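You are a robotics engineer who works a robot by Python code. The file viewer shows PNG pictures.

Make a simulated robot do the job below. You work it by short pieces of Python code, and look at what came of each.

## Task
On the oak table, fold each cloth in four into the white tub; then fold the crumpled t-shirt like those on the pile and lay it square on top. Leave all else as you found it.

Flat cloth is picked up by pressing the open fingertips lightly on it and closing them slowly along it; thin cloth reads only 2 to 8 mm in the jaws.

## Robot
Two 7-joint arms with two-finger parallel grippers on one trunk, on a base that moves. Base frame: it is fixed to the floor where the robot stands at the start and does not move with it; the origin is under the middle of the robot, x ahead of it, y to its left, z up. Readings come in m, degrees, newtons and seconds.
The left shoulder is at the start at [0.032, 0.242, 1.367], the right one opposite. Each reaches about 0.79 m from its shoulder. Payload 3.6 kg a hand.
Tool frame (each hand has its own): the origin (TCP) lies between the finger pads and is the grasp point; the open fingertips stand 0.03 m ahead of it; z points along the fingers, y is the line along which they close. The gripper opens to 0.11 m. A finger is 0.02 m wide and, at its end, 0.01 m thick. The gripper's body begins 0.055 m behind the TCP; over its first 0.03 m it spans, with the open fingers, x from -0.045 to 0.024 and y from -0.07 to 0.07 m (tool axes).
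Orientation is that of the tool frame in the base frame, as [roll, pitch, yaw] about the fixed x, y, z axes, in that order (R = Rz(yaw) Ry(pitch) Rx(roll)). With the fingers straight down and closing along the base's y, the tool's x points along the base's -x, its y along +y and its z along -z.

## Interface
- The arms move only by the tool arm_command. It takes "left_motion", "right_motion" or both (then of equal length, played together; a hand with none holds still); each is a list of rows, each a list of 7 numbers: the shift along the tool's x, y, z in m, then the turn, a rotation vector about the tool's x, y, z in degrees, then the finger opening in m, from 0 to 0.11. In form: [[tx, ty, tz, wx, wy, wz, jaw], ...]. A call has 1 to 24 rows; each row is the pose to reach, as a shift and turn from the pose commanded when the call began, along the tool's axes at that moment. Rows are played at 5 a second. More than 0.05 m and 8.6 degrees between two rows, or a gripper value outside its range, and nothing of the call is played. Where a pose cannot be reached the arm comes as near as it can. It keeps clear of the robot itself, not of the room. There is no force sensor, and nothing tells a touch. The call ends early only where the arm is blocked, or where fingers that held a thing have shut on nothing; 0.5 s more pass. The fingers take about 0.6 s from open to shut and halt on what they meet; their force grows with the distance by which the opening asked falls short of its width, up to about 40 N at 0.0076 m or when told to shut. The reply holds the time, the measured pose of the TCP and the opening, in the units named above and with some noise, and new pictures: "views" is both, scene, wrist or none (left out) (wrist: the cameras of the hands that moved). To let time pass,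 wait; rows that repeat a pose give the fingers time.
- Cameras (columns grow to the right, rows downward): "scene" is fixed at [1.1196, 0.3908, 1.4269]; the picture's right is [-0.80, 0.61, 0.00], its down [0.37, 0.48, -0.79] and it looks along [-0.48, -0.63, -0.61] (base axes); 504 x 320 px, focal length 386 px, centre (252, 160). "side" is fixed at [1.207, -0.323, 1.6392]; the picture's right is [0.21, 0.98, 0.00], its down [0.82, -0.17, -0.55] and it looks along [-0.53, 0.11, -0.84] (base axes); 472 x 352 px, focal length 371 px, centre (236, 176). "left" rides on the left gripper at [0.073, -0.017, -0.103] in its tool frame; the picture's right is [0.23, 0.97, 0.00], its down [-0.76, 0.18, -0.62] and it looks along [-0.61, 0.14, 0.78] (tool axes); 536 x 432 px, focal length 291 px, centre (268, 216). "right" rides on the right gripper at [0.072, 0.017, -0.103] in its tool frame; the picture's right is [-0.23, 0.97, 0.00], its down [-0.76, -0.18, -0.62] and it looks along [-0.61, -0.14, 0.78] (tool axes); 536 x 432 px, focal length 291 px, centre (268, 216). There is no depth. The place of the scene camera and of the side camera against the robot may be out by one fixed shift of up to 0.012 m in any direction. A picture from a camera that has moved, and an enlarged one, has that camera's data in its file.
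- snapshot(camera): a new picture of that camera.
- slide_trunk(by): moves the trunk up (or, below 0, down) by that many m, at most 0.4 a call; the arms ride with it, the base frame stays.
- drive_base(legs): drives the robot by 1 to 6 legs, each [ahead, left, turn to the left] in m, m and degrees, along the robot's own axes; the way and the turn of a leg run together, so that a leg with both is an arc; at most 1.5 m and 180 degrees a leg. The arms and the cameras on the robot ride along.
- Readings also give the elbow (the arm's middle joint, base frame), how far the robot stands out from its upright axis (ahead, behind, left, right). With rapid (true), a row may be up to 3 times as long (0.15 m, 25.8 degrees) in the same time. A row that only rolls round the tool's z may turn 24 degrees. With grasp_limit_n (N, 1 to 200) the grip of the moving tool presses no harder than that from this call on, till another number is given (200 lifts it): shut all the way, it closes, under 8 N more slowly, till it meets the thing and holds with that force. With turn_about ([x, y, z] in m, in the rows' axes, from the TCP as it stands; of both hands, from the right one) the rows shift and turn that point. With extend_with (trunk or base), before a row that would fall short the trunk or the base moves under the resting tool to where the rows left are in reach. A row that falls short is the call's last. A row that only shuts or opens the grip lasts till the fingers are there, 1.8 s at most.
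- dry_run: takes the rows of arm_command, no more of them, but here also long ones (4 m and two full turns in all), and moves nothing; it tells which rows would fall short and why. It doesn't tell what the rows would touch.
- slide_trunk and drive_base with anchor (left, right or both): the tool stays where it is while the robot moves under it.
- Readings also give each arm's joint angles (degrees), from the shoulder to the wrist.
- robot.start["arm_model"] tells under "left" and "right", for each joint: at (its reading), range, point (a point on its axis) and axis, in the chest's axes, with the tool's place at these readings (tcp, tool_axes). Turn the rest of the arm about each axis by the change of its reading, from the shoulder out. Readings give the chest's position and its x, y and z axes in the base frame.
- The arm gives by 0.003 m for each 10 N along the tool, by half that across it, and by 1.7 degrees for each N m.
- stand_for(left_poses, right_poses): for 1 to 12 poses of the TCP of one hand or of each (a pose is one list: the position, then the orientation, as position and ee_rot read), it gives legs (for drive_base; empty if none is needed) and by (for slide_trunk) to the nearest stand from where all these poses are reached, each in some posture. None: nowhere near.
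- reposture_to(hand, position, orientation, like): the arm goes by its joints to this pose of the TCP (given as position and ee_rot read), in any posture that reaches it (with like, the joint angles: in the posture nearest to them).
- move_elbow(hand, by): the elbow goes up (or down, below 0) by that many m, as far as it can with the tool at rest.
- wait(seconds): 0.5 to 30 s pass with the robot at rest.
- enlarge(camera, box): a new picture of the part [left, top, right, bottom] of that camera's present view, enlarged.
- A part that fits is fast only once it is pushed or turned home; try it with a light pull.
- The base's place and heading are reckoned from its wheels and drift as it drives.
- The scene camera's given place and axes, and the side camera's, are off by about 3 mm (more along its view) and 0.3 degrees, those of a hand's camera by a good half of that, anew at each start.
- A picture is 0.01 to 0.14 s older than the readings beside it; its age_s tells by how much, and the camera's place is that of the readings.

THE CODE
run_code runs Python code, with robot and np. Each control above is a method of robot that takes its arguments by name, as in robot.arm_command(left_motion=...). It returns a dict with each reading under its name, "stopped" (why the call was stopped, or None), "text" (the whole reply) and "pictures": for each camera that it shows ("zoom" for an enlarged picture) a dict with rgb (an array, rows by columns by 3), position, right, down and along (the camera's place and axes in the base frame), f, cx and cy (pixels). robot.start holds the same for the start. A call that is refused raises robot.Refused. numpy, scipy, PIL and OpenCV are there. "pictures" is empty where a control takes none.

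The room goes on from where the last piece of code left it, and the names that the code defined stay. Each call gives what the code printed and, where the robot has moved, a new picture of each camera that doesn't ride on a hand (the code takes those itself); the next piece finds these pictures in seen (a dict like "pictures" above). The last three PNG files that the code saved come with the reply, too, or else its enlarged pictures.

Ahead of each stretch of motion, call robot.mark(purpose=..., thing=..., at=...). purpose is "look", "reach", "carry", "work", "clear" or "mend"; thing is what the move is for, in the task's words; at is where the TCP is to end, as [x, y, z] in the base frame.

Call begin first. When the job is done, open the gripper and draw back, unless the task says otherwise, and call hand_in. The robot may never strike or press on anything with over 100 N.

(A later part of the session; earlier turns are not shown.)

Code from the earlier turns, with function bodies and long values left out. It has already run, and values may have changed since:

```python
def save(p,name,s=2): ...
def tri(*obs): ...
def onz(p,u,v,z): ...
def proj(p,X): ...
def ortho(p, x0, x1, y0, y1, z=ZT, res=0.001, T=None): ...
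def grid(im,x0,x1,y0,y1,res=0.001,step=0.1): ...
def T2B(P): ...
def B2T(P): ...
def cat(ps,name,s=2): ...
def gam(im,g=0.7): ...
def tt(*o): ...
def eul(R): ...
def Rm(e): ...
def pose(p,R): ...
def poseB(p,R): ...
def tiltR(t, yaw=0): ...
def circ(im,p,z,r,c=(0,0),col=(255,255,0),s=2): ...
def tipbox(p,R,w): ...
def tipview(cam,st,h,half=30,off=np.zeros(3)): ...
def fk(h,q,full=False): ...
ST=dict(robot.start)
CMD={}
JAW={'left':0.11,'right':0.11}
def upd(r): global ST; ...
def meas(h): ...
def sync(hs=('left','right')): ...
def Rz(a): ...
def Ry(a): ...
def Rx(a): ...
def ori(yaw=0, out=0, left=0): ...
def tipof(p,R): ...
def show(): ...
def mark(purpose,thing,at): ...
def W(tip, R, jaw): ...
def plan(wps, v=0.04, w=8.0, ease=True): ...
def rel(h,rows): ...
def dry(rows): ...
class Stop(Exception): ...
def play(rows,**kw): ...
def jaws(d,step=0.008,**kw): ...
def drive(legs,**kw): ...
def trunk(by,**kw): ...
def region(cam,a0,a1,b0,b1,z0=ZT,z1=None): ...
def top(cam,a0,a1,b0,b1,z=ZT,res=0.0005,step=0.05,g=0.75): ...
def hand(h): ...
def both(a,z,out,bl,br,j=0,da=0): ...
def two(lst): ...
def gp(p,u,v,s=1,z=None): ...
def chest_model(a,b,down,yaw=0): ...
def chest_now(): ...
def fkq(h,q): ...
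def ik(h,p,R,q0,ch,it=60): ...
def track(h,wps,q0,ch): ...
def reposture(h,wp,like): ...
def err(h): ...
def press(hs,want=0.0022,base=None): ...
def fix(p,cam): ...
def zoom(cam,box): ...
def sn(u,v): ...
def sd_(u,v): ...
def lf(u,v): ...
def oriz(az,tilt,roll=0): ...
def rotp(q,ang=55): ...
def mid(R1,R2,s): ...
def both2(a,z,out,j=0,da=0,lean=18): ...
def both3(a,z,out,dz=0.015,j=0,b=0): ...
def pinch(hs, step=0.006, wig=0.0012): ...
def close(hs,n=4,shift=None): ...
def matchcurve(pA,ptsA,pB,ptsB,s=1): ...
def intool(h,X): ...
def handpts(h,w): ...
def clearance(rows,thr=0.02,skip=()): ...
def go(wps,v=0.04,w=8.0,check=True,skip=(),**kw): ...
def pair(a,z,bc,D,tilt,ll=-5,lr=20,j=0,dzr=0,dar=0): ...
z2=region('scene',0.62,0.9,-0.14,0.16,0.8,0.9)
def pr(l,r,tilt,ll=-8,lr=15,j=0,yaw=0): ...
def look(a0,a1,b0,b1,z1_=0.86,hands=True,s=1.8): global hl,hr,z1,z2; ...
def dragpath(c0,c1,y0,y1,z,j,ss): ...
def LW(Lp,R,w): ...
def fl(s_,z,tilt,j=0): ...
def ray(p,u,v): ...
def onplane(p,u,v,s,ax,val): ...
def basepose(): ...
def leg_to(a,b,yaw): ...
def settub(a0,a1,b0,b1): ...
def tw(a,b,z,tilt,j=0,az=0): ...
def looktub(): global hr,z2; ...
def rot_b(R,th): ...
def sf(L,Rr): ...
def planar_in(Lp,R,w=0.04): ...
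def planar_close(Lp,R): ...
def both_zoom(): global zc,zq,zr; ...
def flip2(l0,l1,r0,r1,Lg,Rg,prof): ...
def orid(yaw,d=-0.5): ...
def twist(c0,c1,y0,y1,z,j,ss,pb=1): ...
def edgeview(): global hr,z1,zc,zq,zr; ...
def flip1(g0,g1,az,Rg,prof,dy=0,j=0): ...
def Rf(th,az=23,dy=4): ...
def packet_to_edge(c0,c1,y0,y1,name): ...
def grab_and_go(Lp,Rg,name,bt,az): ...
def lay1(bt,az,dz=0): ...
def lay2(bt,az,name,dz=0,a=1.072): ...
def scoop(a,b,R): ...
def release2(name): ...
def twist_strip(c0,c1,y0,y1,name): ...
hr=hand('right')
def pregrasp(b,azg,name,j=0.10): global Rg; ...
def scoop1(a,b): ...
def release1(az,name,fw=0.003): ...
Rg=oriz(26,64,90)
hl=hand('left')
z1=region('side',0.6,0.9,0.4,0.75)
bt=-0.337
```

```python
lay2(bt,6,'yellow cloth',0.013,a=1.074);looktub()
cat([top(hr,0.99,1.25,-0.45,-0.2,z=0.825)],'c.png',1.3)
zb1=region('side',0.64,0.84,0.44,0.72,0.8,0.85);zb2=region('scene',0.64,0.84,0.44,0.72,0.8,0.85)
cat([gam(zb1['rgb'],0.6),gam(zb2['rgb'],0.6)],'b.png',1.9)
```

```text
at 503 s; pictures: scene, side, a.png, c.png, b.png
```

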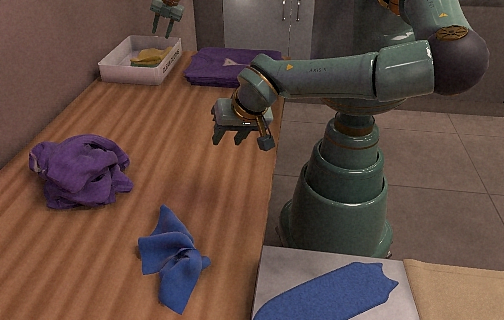

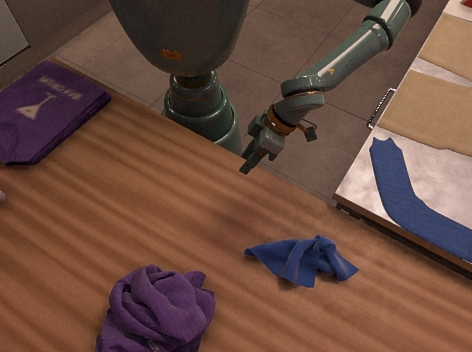

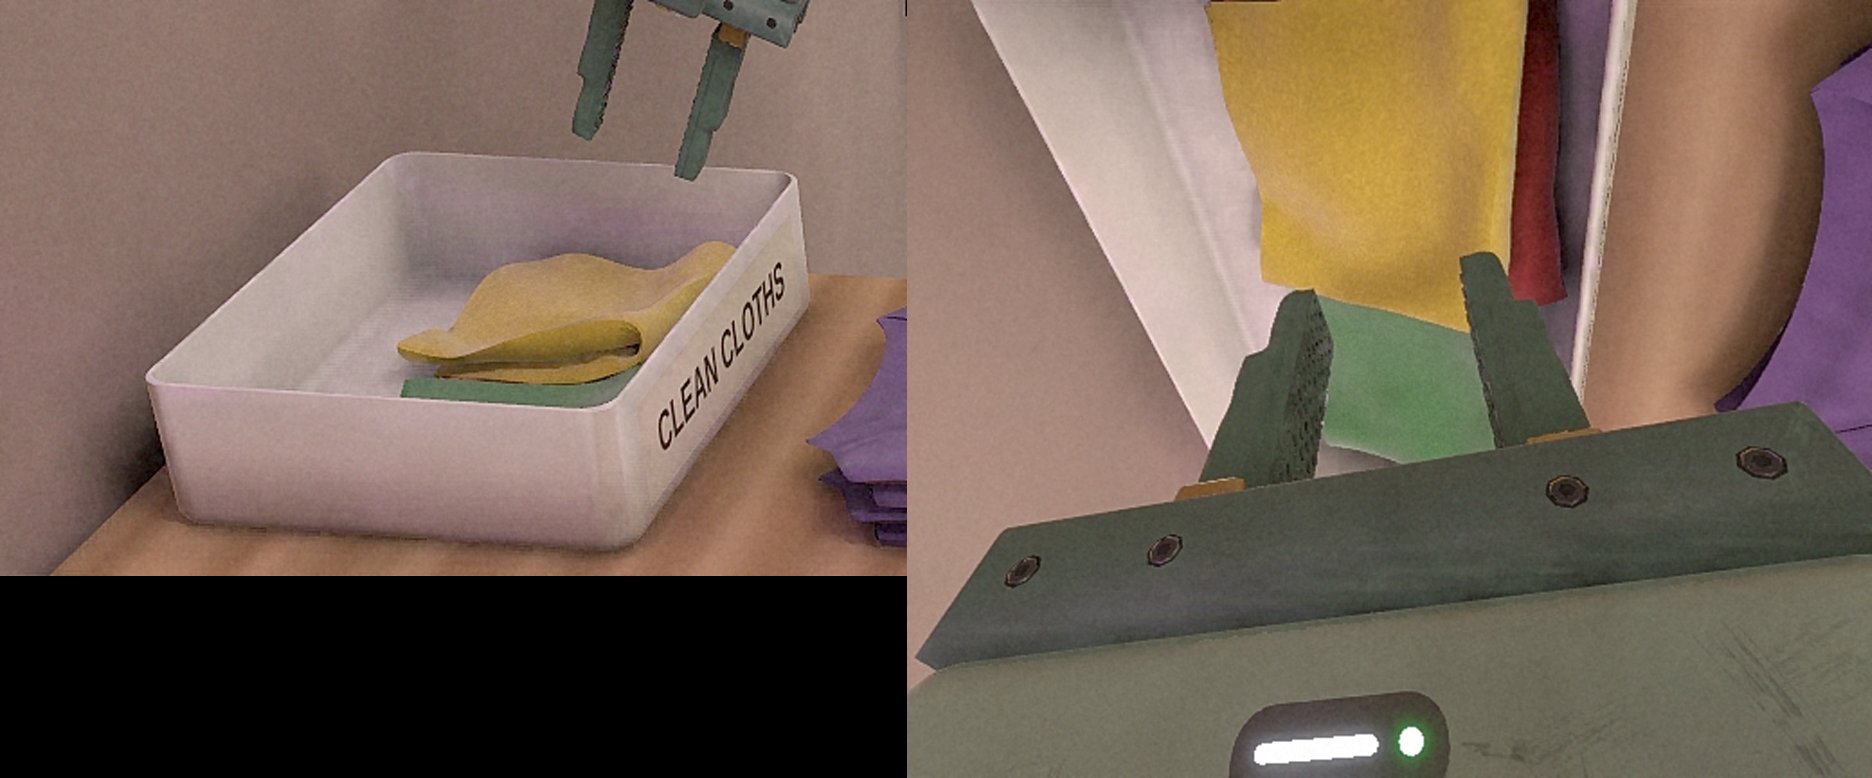

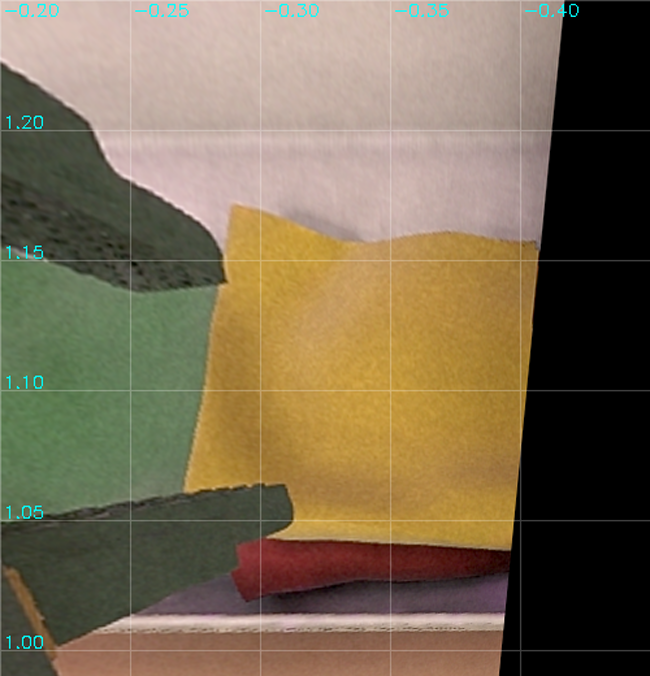

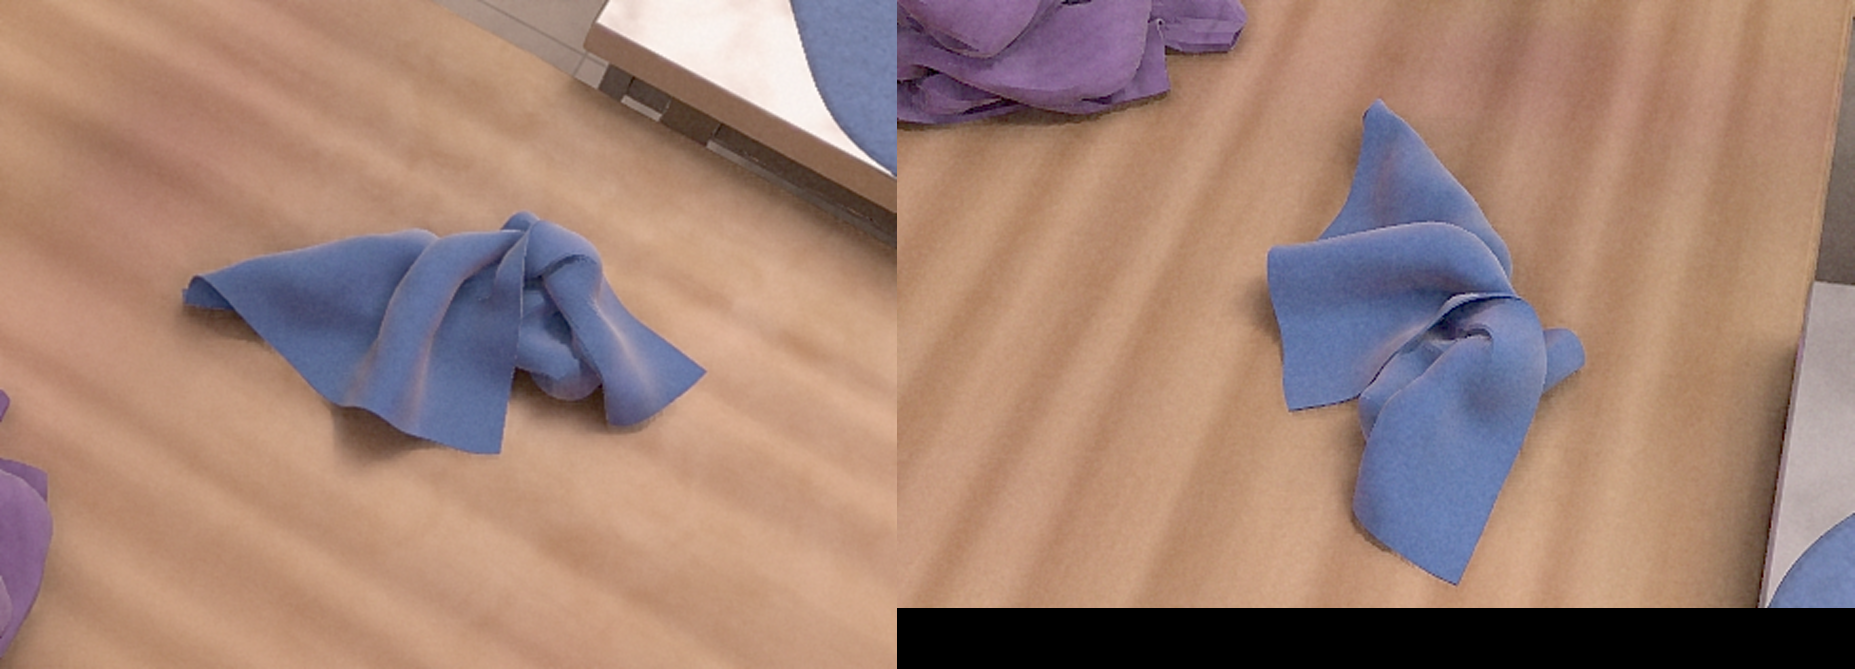

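```python
s=1.9
for n,(u,v,x,y) in {'C1':(500,453,1290,410),'C2':(705,371,1455,584),'C0':(183,296,1366,112),'C0top':(193,276,1381,100),'arch':(345,404,1270,250),'C2b':(610,425,1355,520)}.items(): print(n,tt((zb1,u/s,v/s),(zb2,(x-897)/s,y/s)))
za=region('side',0.76,0.82,0.44,0.52,0.8,0.82);zb=region('scene',0.76,0.82,0.44,0.52,0.8,0.82)
cat([gam(za['rgb'],0.55),gam(zb['rgb'],0.55)],'a.png',1.7)
```

```text
C1 (array([0.7848, 0.6326, 0.7998]), array([0.0014, 0.0014]))
C2 (array([0.6899, 0.7018, 0.7982]), array([0.002, 0.002]))
C0 (array([0.8059, 0.4593, 0.8114]), array([0.0015, 0.0015]))
C0top (array([0.7969, 0.4593, 0.8208]), array([0.0011, 0.0011]))
arch (array([0.8149, 0.5601, 0.821 ]), array([0.0046, 0.0046]))
C2b (array([0.7405, 0.6745, 0.792 ]), array([0.0035, 0.0035]))
at 503 s; pictures: a.png
```

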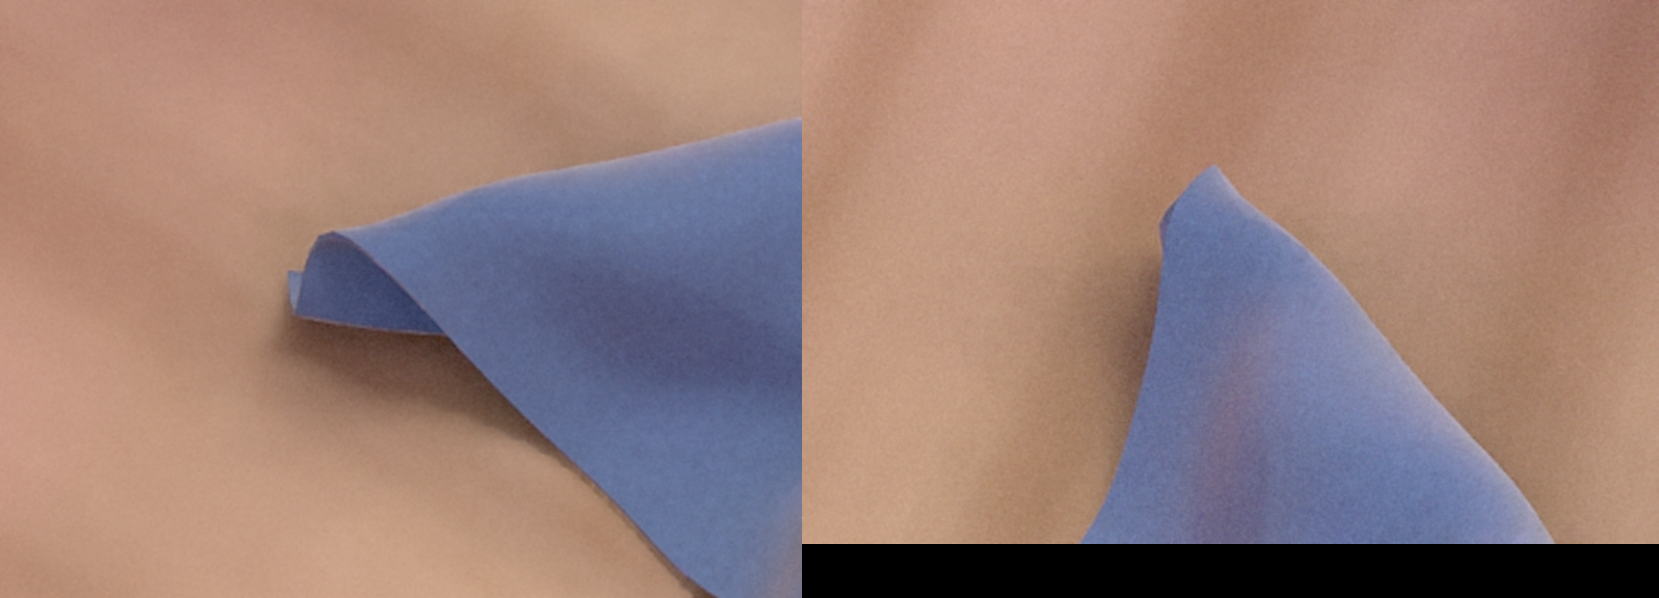

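```python
mark('reach','blue cloth: flat corner',(0.69,0.665,0.83))
go({'right':[W((1.0,-0.28,0.95),oriz(8,26,90),0.04),W((0.78,-0.08,0.96),Rz(20)@ori(90,22,28),0.04)]},v=0.045)
drive([leg_to(0.26,0.08,0)])
wl=[W((0.70,0.55,0.92),ori(-50,6,-5),0.046),W((0.692,0.665,0.865),ori(-13),0.046)]
track('left',wl+[W((0.692,0.665,0.80),ori(-13),0.046)],np.array(ST['left_joint angles']),chest_now())
go({'left':wl},v=0.04);show()
hl=hand('left')
cat([gam(hl['rgb'],0.7)],'b.png',2)
cat([top(hl,0.62,0.84,0.55,0.76),top('side',0.62,0.84,0.55,0.76),top('scene',0.62,0.84,0.55,0.76)],'c.png',1.3)
```

```text
[0.7  0.55 0.92] [ 89.  79. -99.  95. 112. -79. -11.] err 0.000 elb [0.4  0.62 1.22]
   [0.692 0.665 0.865] [  83.   73. -103.   68.  118.  -77.    3.] err 0.000 elb [0.43 0.61 1.2 ]
   [0.692 0.665 0.8  ] [  75.   66. -104.   59.  119.  -66.   -4.] err 0.000 elb [0.46 0.6  1.17]
left tip [0.6922 0.6646 0.8643] err mm [ 0.3 -0.4 -0.7] z [-0. -0. -1.] w 0.0459 q [  82.   72. -102.   68.  118.  -78.    4.] elb [0.43 0.61 1.2 ]
right tip [ 0.663  -0.1022  0.9606] err mm [ 0.6 -0.4 -0.2] z [ 0.38  0.43 -0.82] w 0.0396 q [ 64.  70. -77. 135.  75. -61.   2.] elb [ 0.43 -0.44  1.17]
base [0.2597 0.0786] -0.10000000000000142 chest [0.2965 0.0811 1.2386] pitch 6.1 trunk [-0.352, 0.411] t 510.0
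at 510 s; pictures: scene, side, b.png, c.png
```

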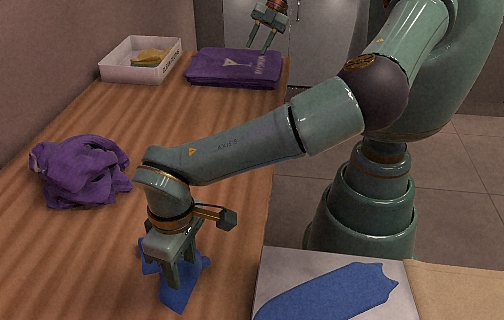

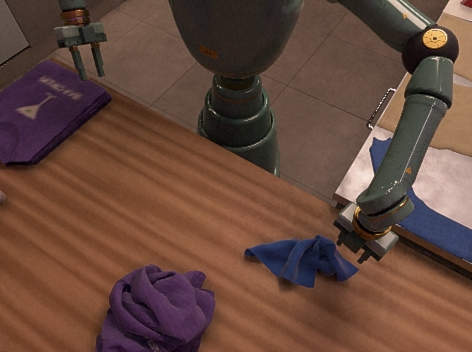

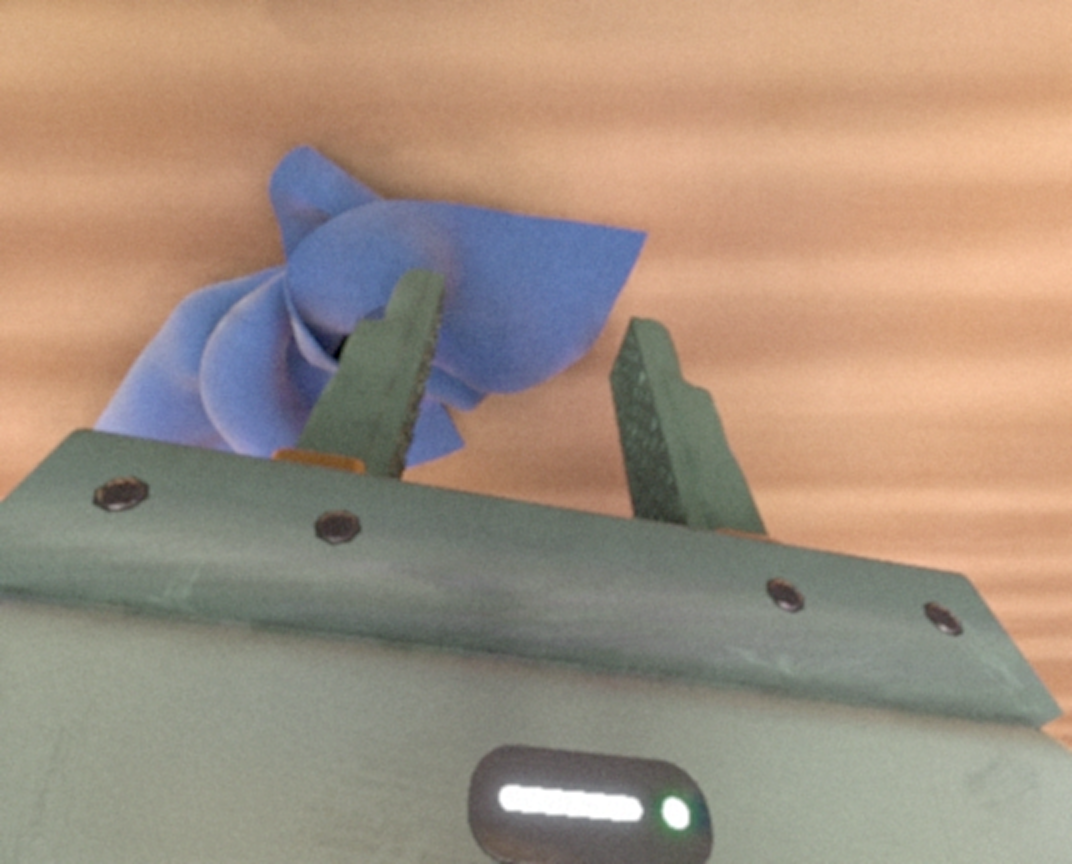

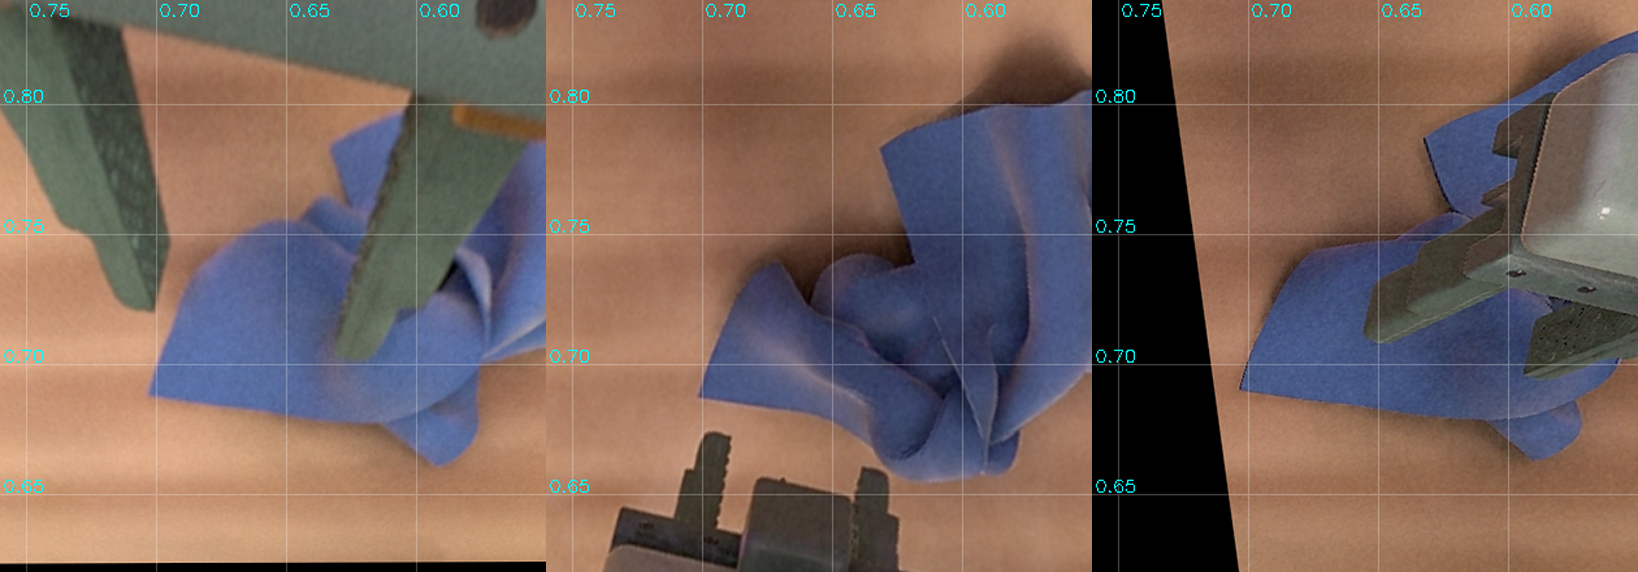

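```python
b0={'left':err('left')[2]}
Rp=ori(-7)
go({'left':[W((0.699,0.666,0.82),Rp,0.042),W((0.699,0.666,0.7985),Rp,0.042)]},v=[0.025,0.007]);print(err('left'))
press(['left'],0.002,b0)
hl0=hand('left')
pinch(['left'])
hl=hand('left');zb2=region('scene',0.64,0.80,0.58,0.74,0.8,0.85)
cat([gam(hl0['rgb'],0.7),gam(hl['rgb'],0.7)],'b.png',1.6);cat([gam(zb2['rgb'],0.6)],'a.png',1.6)
```

```text
[ 0.0006 -0.0003  0.0019]
press {'left': (np.float64(0.7985), np.float64(1.9))}
pinch {'left': 0.0023} 519.0
at 519 s; pictures: scene, side, b.png, a.png
```

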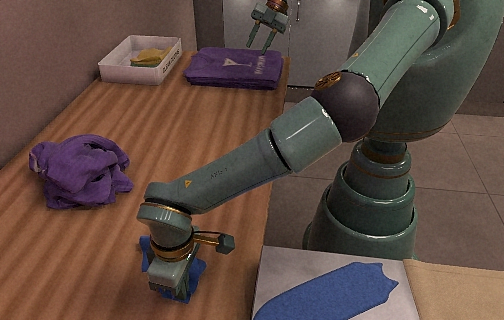

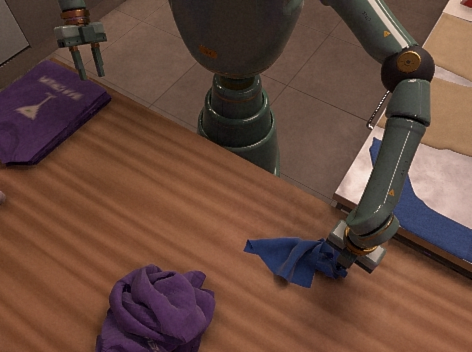

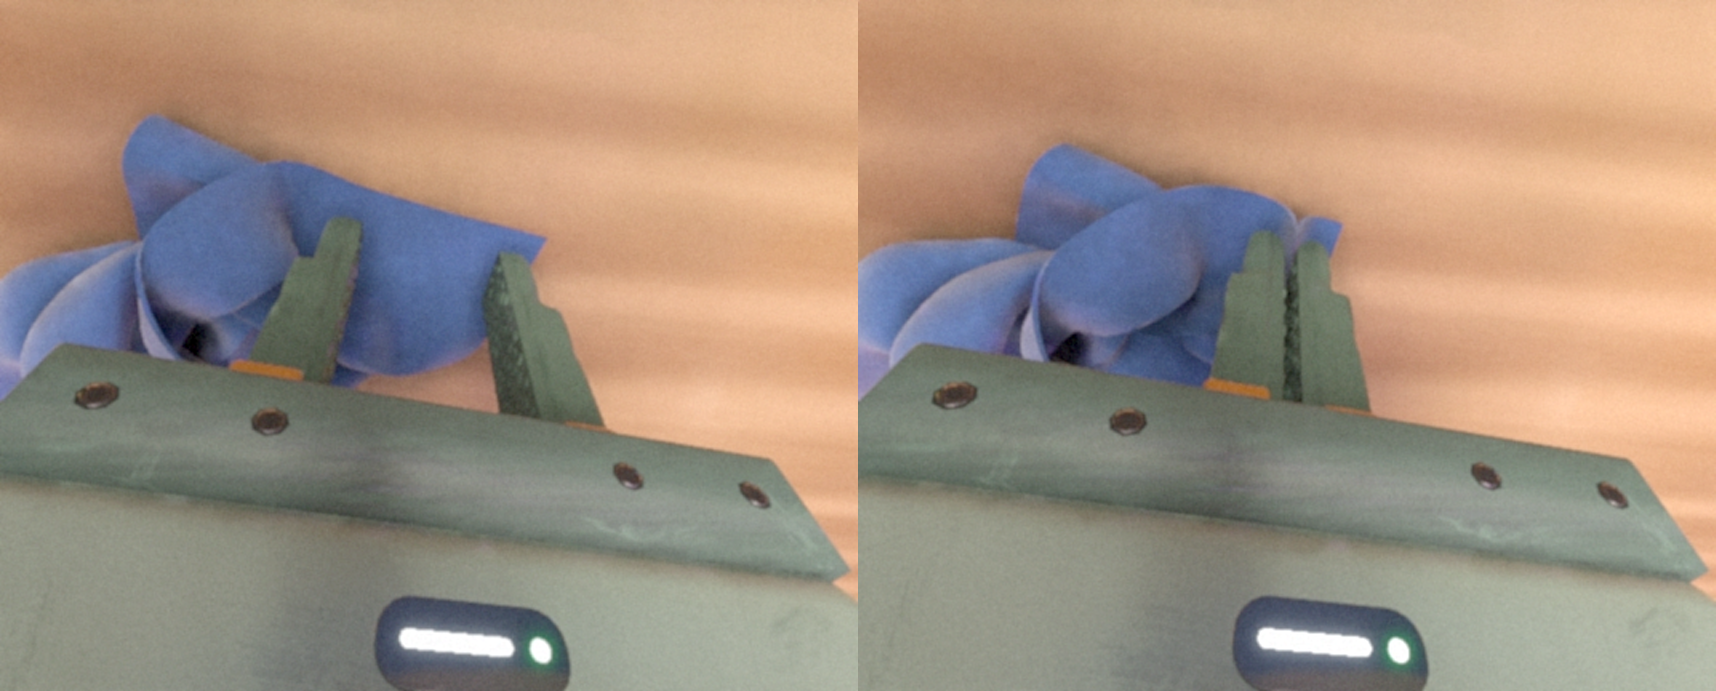

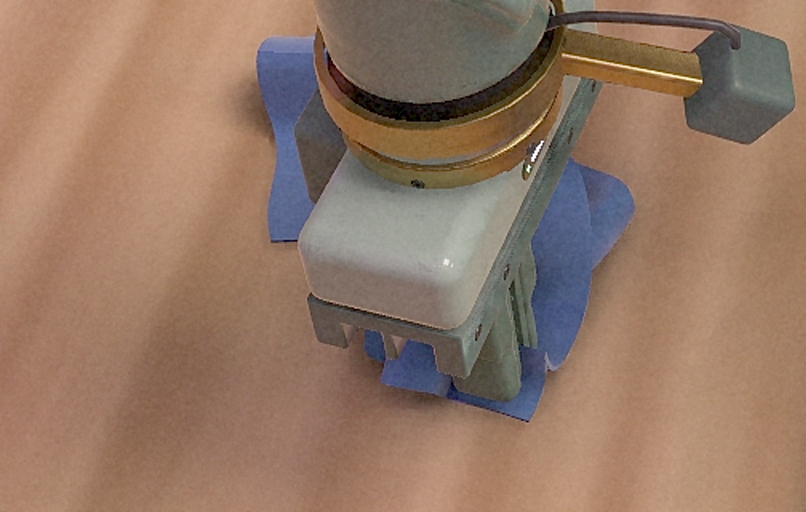

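```python
wl=[W((0.70,0.66,0.86),ori(-12,2,0),0),W((0.73,0.56,1.05),ori(-45,14,-10),0),W((0.77,0.36,1.16),ori(-75,20,-22),0),W((0.78,0.19,1.17),ori(-90,20,-28),0)]
rr=(CMD['right'][0],CMD['right'][1],0.04)
wr=[rr,W((0.69,-0.08,0.97),ori(90,18,32),0.04),W((0.72,-0.05,0.975),ori(90,14,36),0.04),W((0.745,-0.02,0.975),ori(90,10,40),0.04)]
mark('carry','blue cloth: lift it open and bring it in front',(0.77,0.2,1.2))
go({'left':wl,'right':wr},v=[0.02,0.035,0.04,0.035]);show()
z1=region('side',0.68,0.88,0.05,0.32,0.8,1.18);z2=region('scene',0.68,0.88,0.05,0.32,0.8,1.18)
cat([gam(z1['rgb'],0.6),gam(z2['rgb'],0.6)],'a.png',1.8)
hr=hand('right');hl=hand('left')
cat([gam(hr['rgb'],0.7),gam(hl['rgb'],0.7)],'b.png',1.5)
```

```text
left tip [0.7799 0.1895 1.17  ] err mm [-0.1 -0.4  0. ] z [ 0.34 -0.44 -0.83] w 0.0023 q [107.  45. -82. 106. 119. -82.   2.] elb [0.55 0.52 1.28]
right tip [ 0.7451 -0.0202  0.9756] err mm [ 0.1 -0.2  0.7] z [ 0.17  0.63 -0.76] w 0.0396 q [ 70.  50. -74. 107. 105. -61. -20.] elb [ 0.52 -0.38  1.15]
base [0.2597 0.0786] -0.10000000000000142 chest [0.2959 0.0813 1.2392] pitch 6.0 trunk [-0.352, 0.411] t 523.9
at 525 s; pictures: scene, side, a.png, b.png
```

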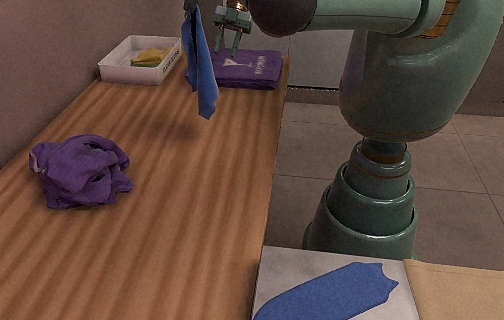

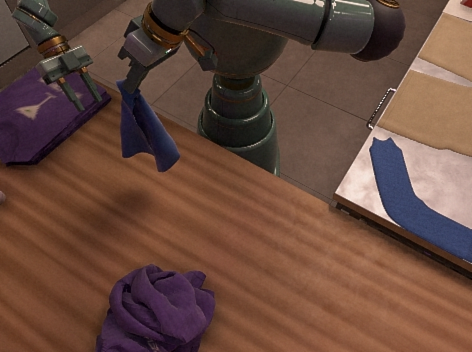

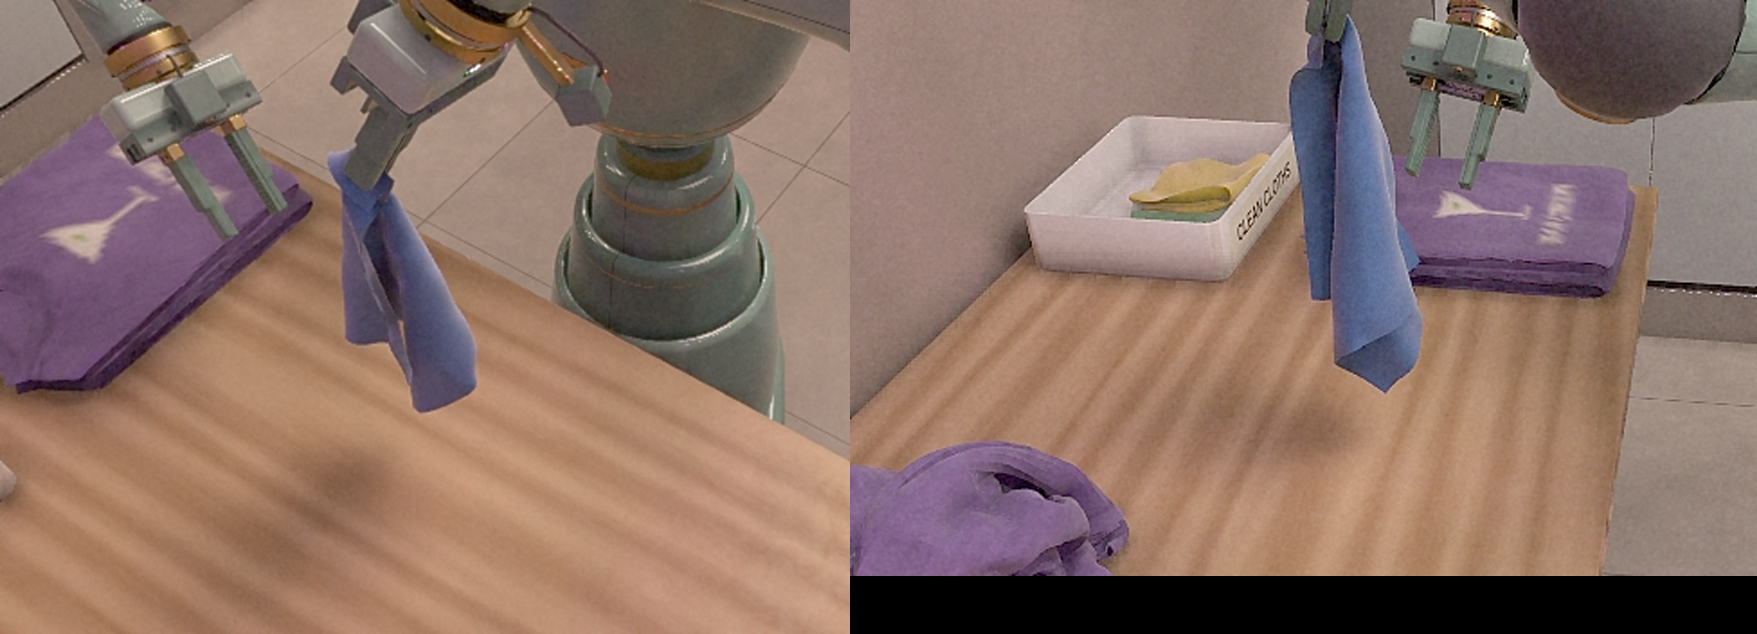

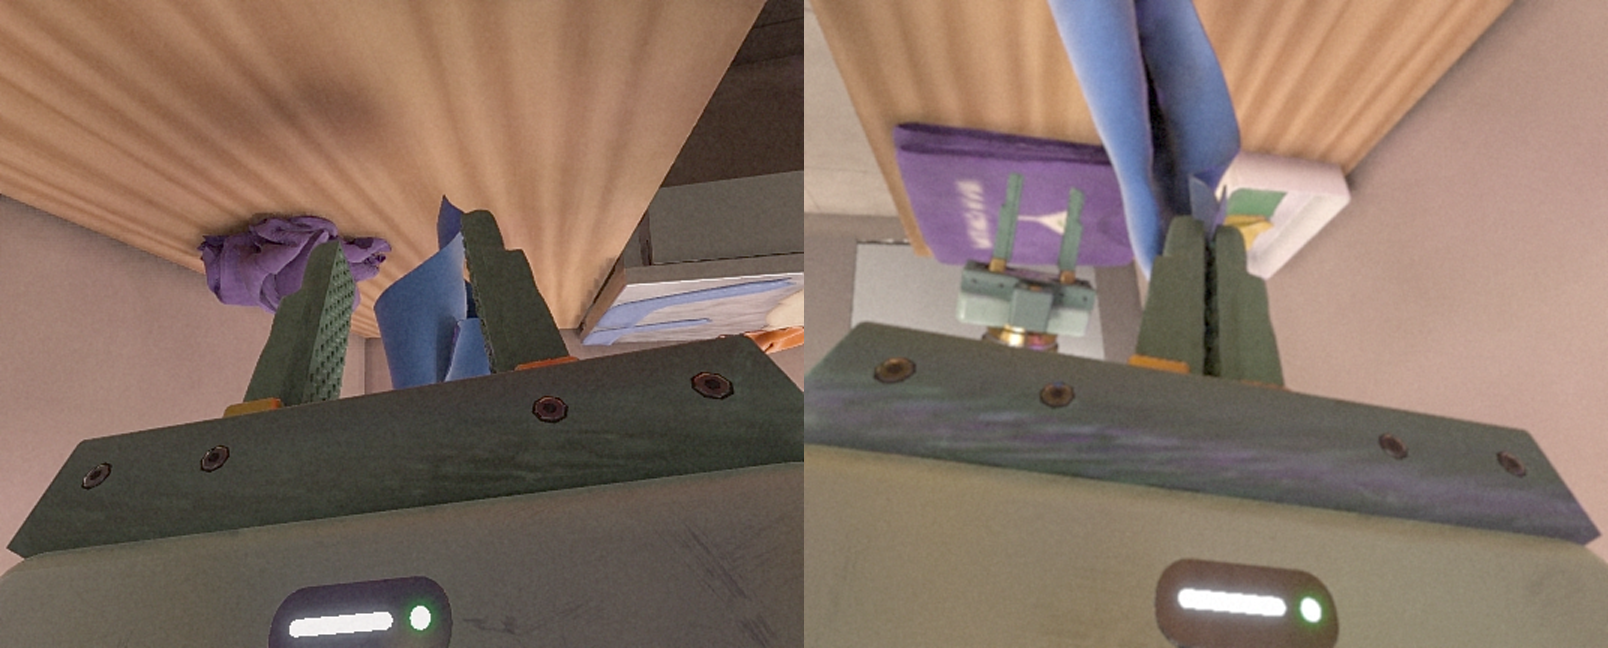

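```python
zr=robot.enlarge(camera='right',box=[230,115,390,265])['pictures']['zoom']
zs=zoom('side',[95,70,205,180]);zc=zoom('scene',[150,5,260,125])
cat([gam(zr['rgb'],0.6),gam(zs['rgb'],0.5)],'a.png',1.8);cat([gam(zc['rgb'],0.5)],'b.png',2.4)
```

```text
at 529 s; pictures: a.png, b.png
```

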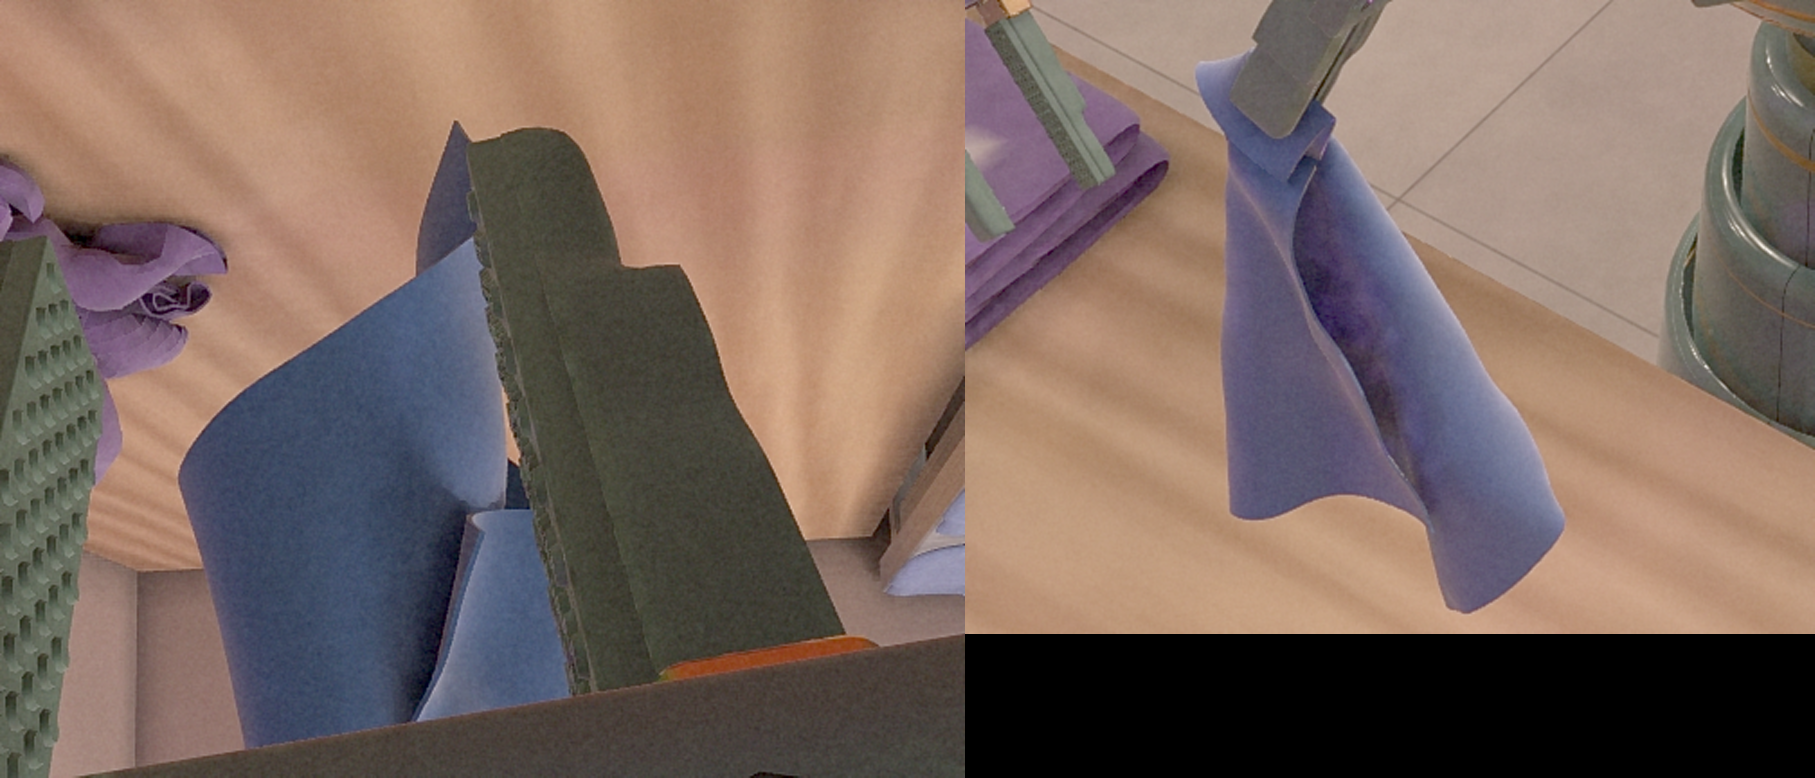

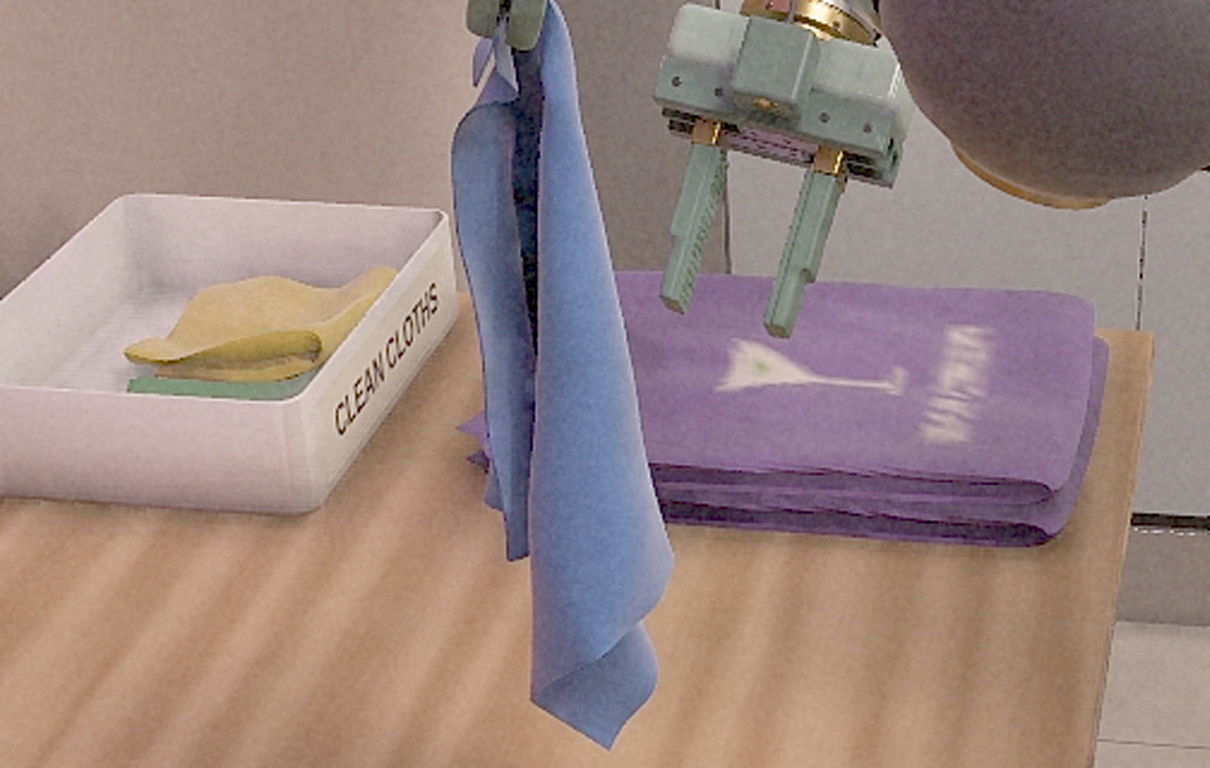

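```python
wl=[W((0.80,0.21,1.17),ori(-110,24,0),0),W((0.83,0.23,1.17),oriz(50,38,180),0)]
track('left',wl,np.array(ST['left_joint angles']),chest_now())
mark('work','blue cloth: turn it so that its next corner stands out',(0.82,0.215,1.19))
go({'left':wl},v=0.03,w=7);show()
z1=region('side',0.68,0.92,0.08,0.36,0.8,1.18);z2=region('scene',0.68,0.92,0.08,0.36,0.8,1.18)
cat([gam(z1['rgb'],0.55),gam(z2['rgb'],0.55)],'a.png',1.8)
hr=hand('right');hl=hand('left')
cat([gam(hr['rgb'],0.7),gam(hl['rgb'],0.7)],'b.png',1.5)
```

```text
[0.8  0.21 1.17] [ 115.   32.  -91.  100.  119. -106.   -9.] err 0.000 elb [0.58 0.46 1.33]
   [0.83 0.23 1.17] [ 119.   16. -103.   85.  124. -128.  -21.] err 0.000 elb [0.6  0.38 1.35]
left tip [0.8306 0.2292 1.17  ] err mm [ 0.6 -0.9 -0.1] z [ 0.4   0.48 -0.78] w 0.0023 q [ 120.   15. -104.   85.  124. -128.  -20.] elb [0.6  0.38 1.36]
right tip [ 0.7458 -0.0203  0.9749] err mm [ 0.8 -0.3 -0. ] z [ 0.17  0.63 -0.76] w 0.0396 q [ 70.  50. -74. 107. 105. -61. -20.] elb [ 0.52 -0.38  1.15]
base [0.2597 0.0786] -0.10000000000000142 chest [0.2961 0.0809 1.2392] pitch 6.0 trunk [-0.352, 0.411] t 531.9
at 533 s; pictures: scene, side, a.png, b.png
```

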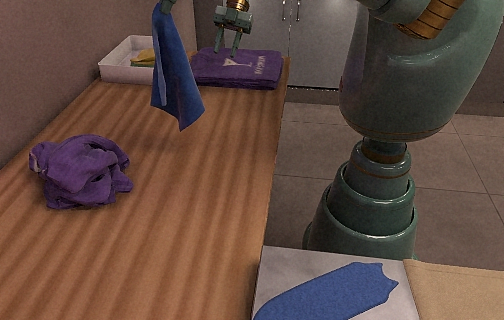

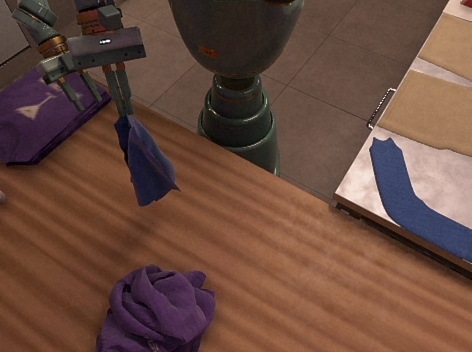

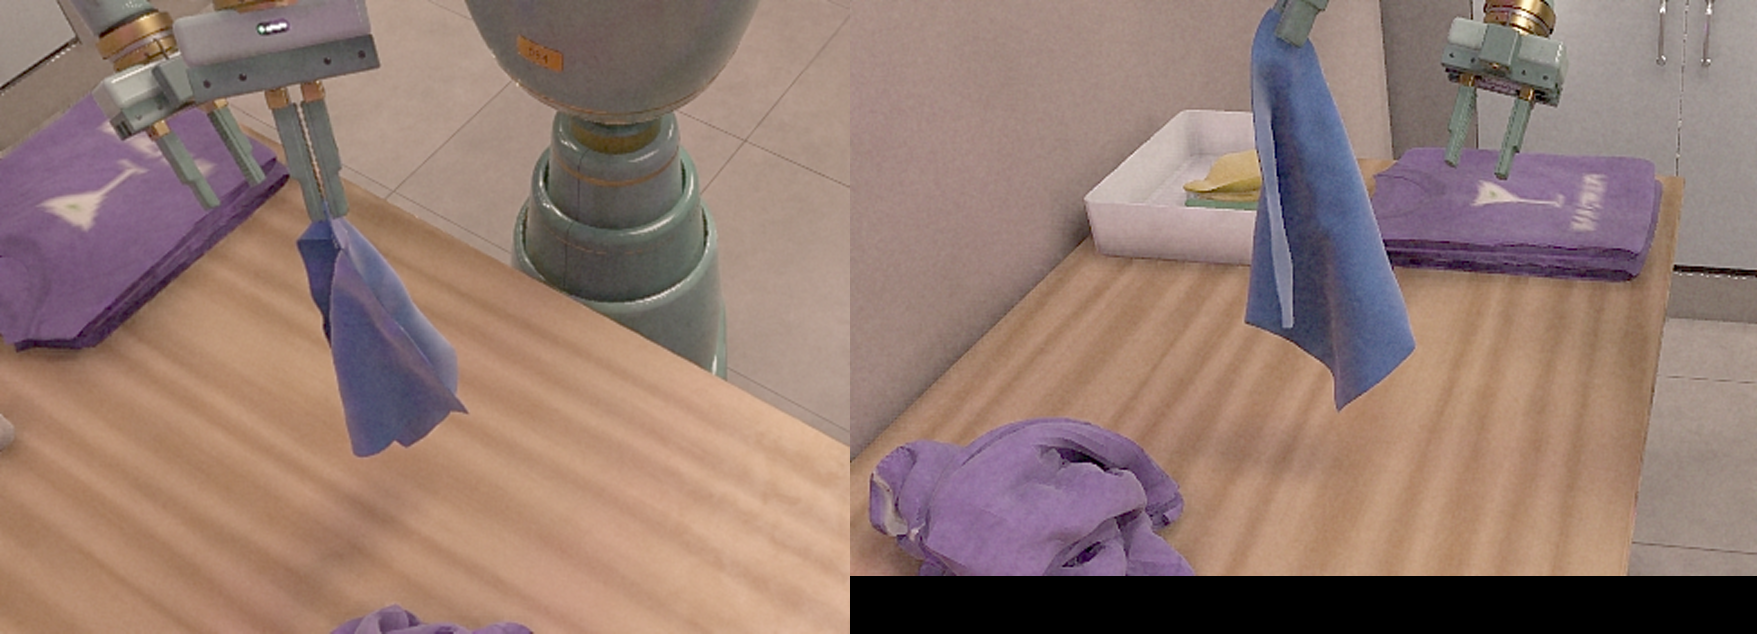

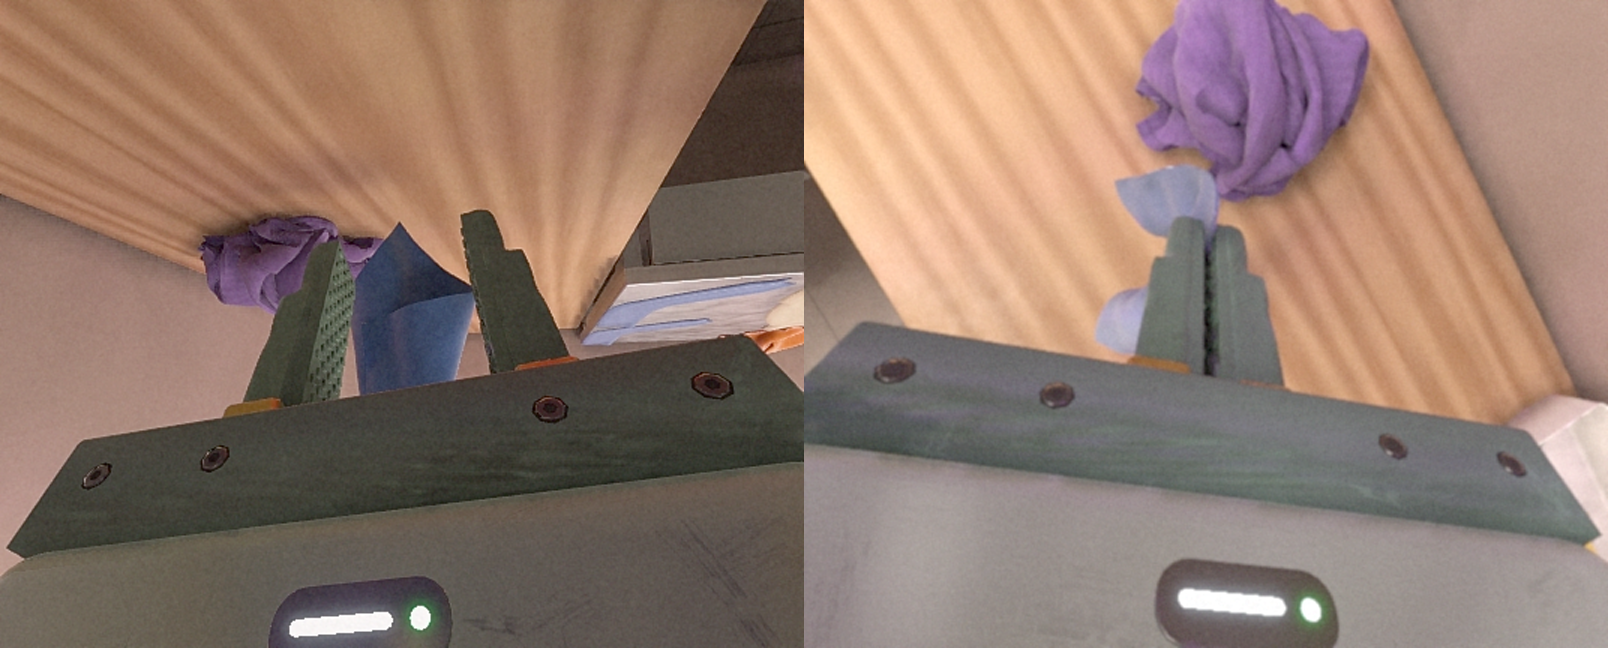

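```python
zr=robot.enlarge(camera='right',box=[205,135,345,265])['pictures']['zoom']
zs=zoom('side',[95,105,205,215]);zc=zoom('scene',[125,15,235,135])
cat([gam(zr['rgb'],0.55),gam(zs['rgb'],0.5)],'a.png',1.8);cat([gam(zc['rgb'],0.5)],'b.png',2.4)
```

```text
at 537 s; pictures: a.png, b.png
```

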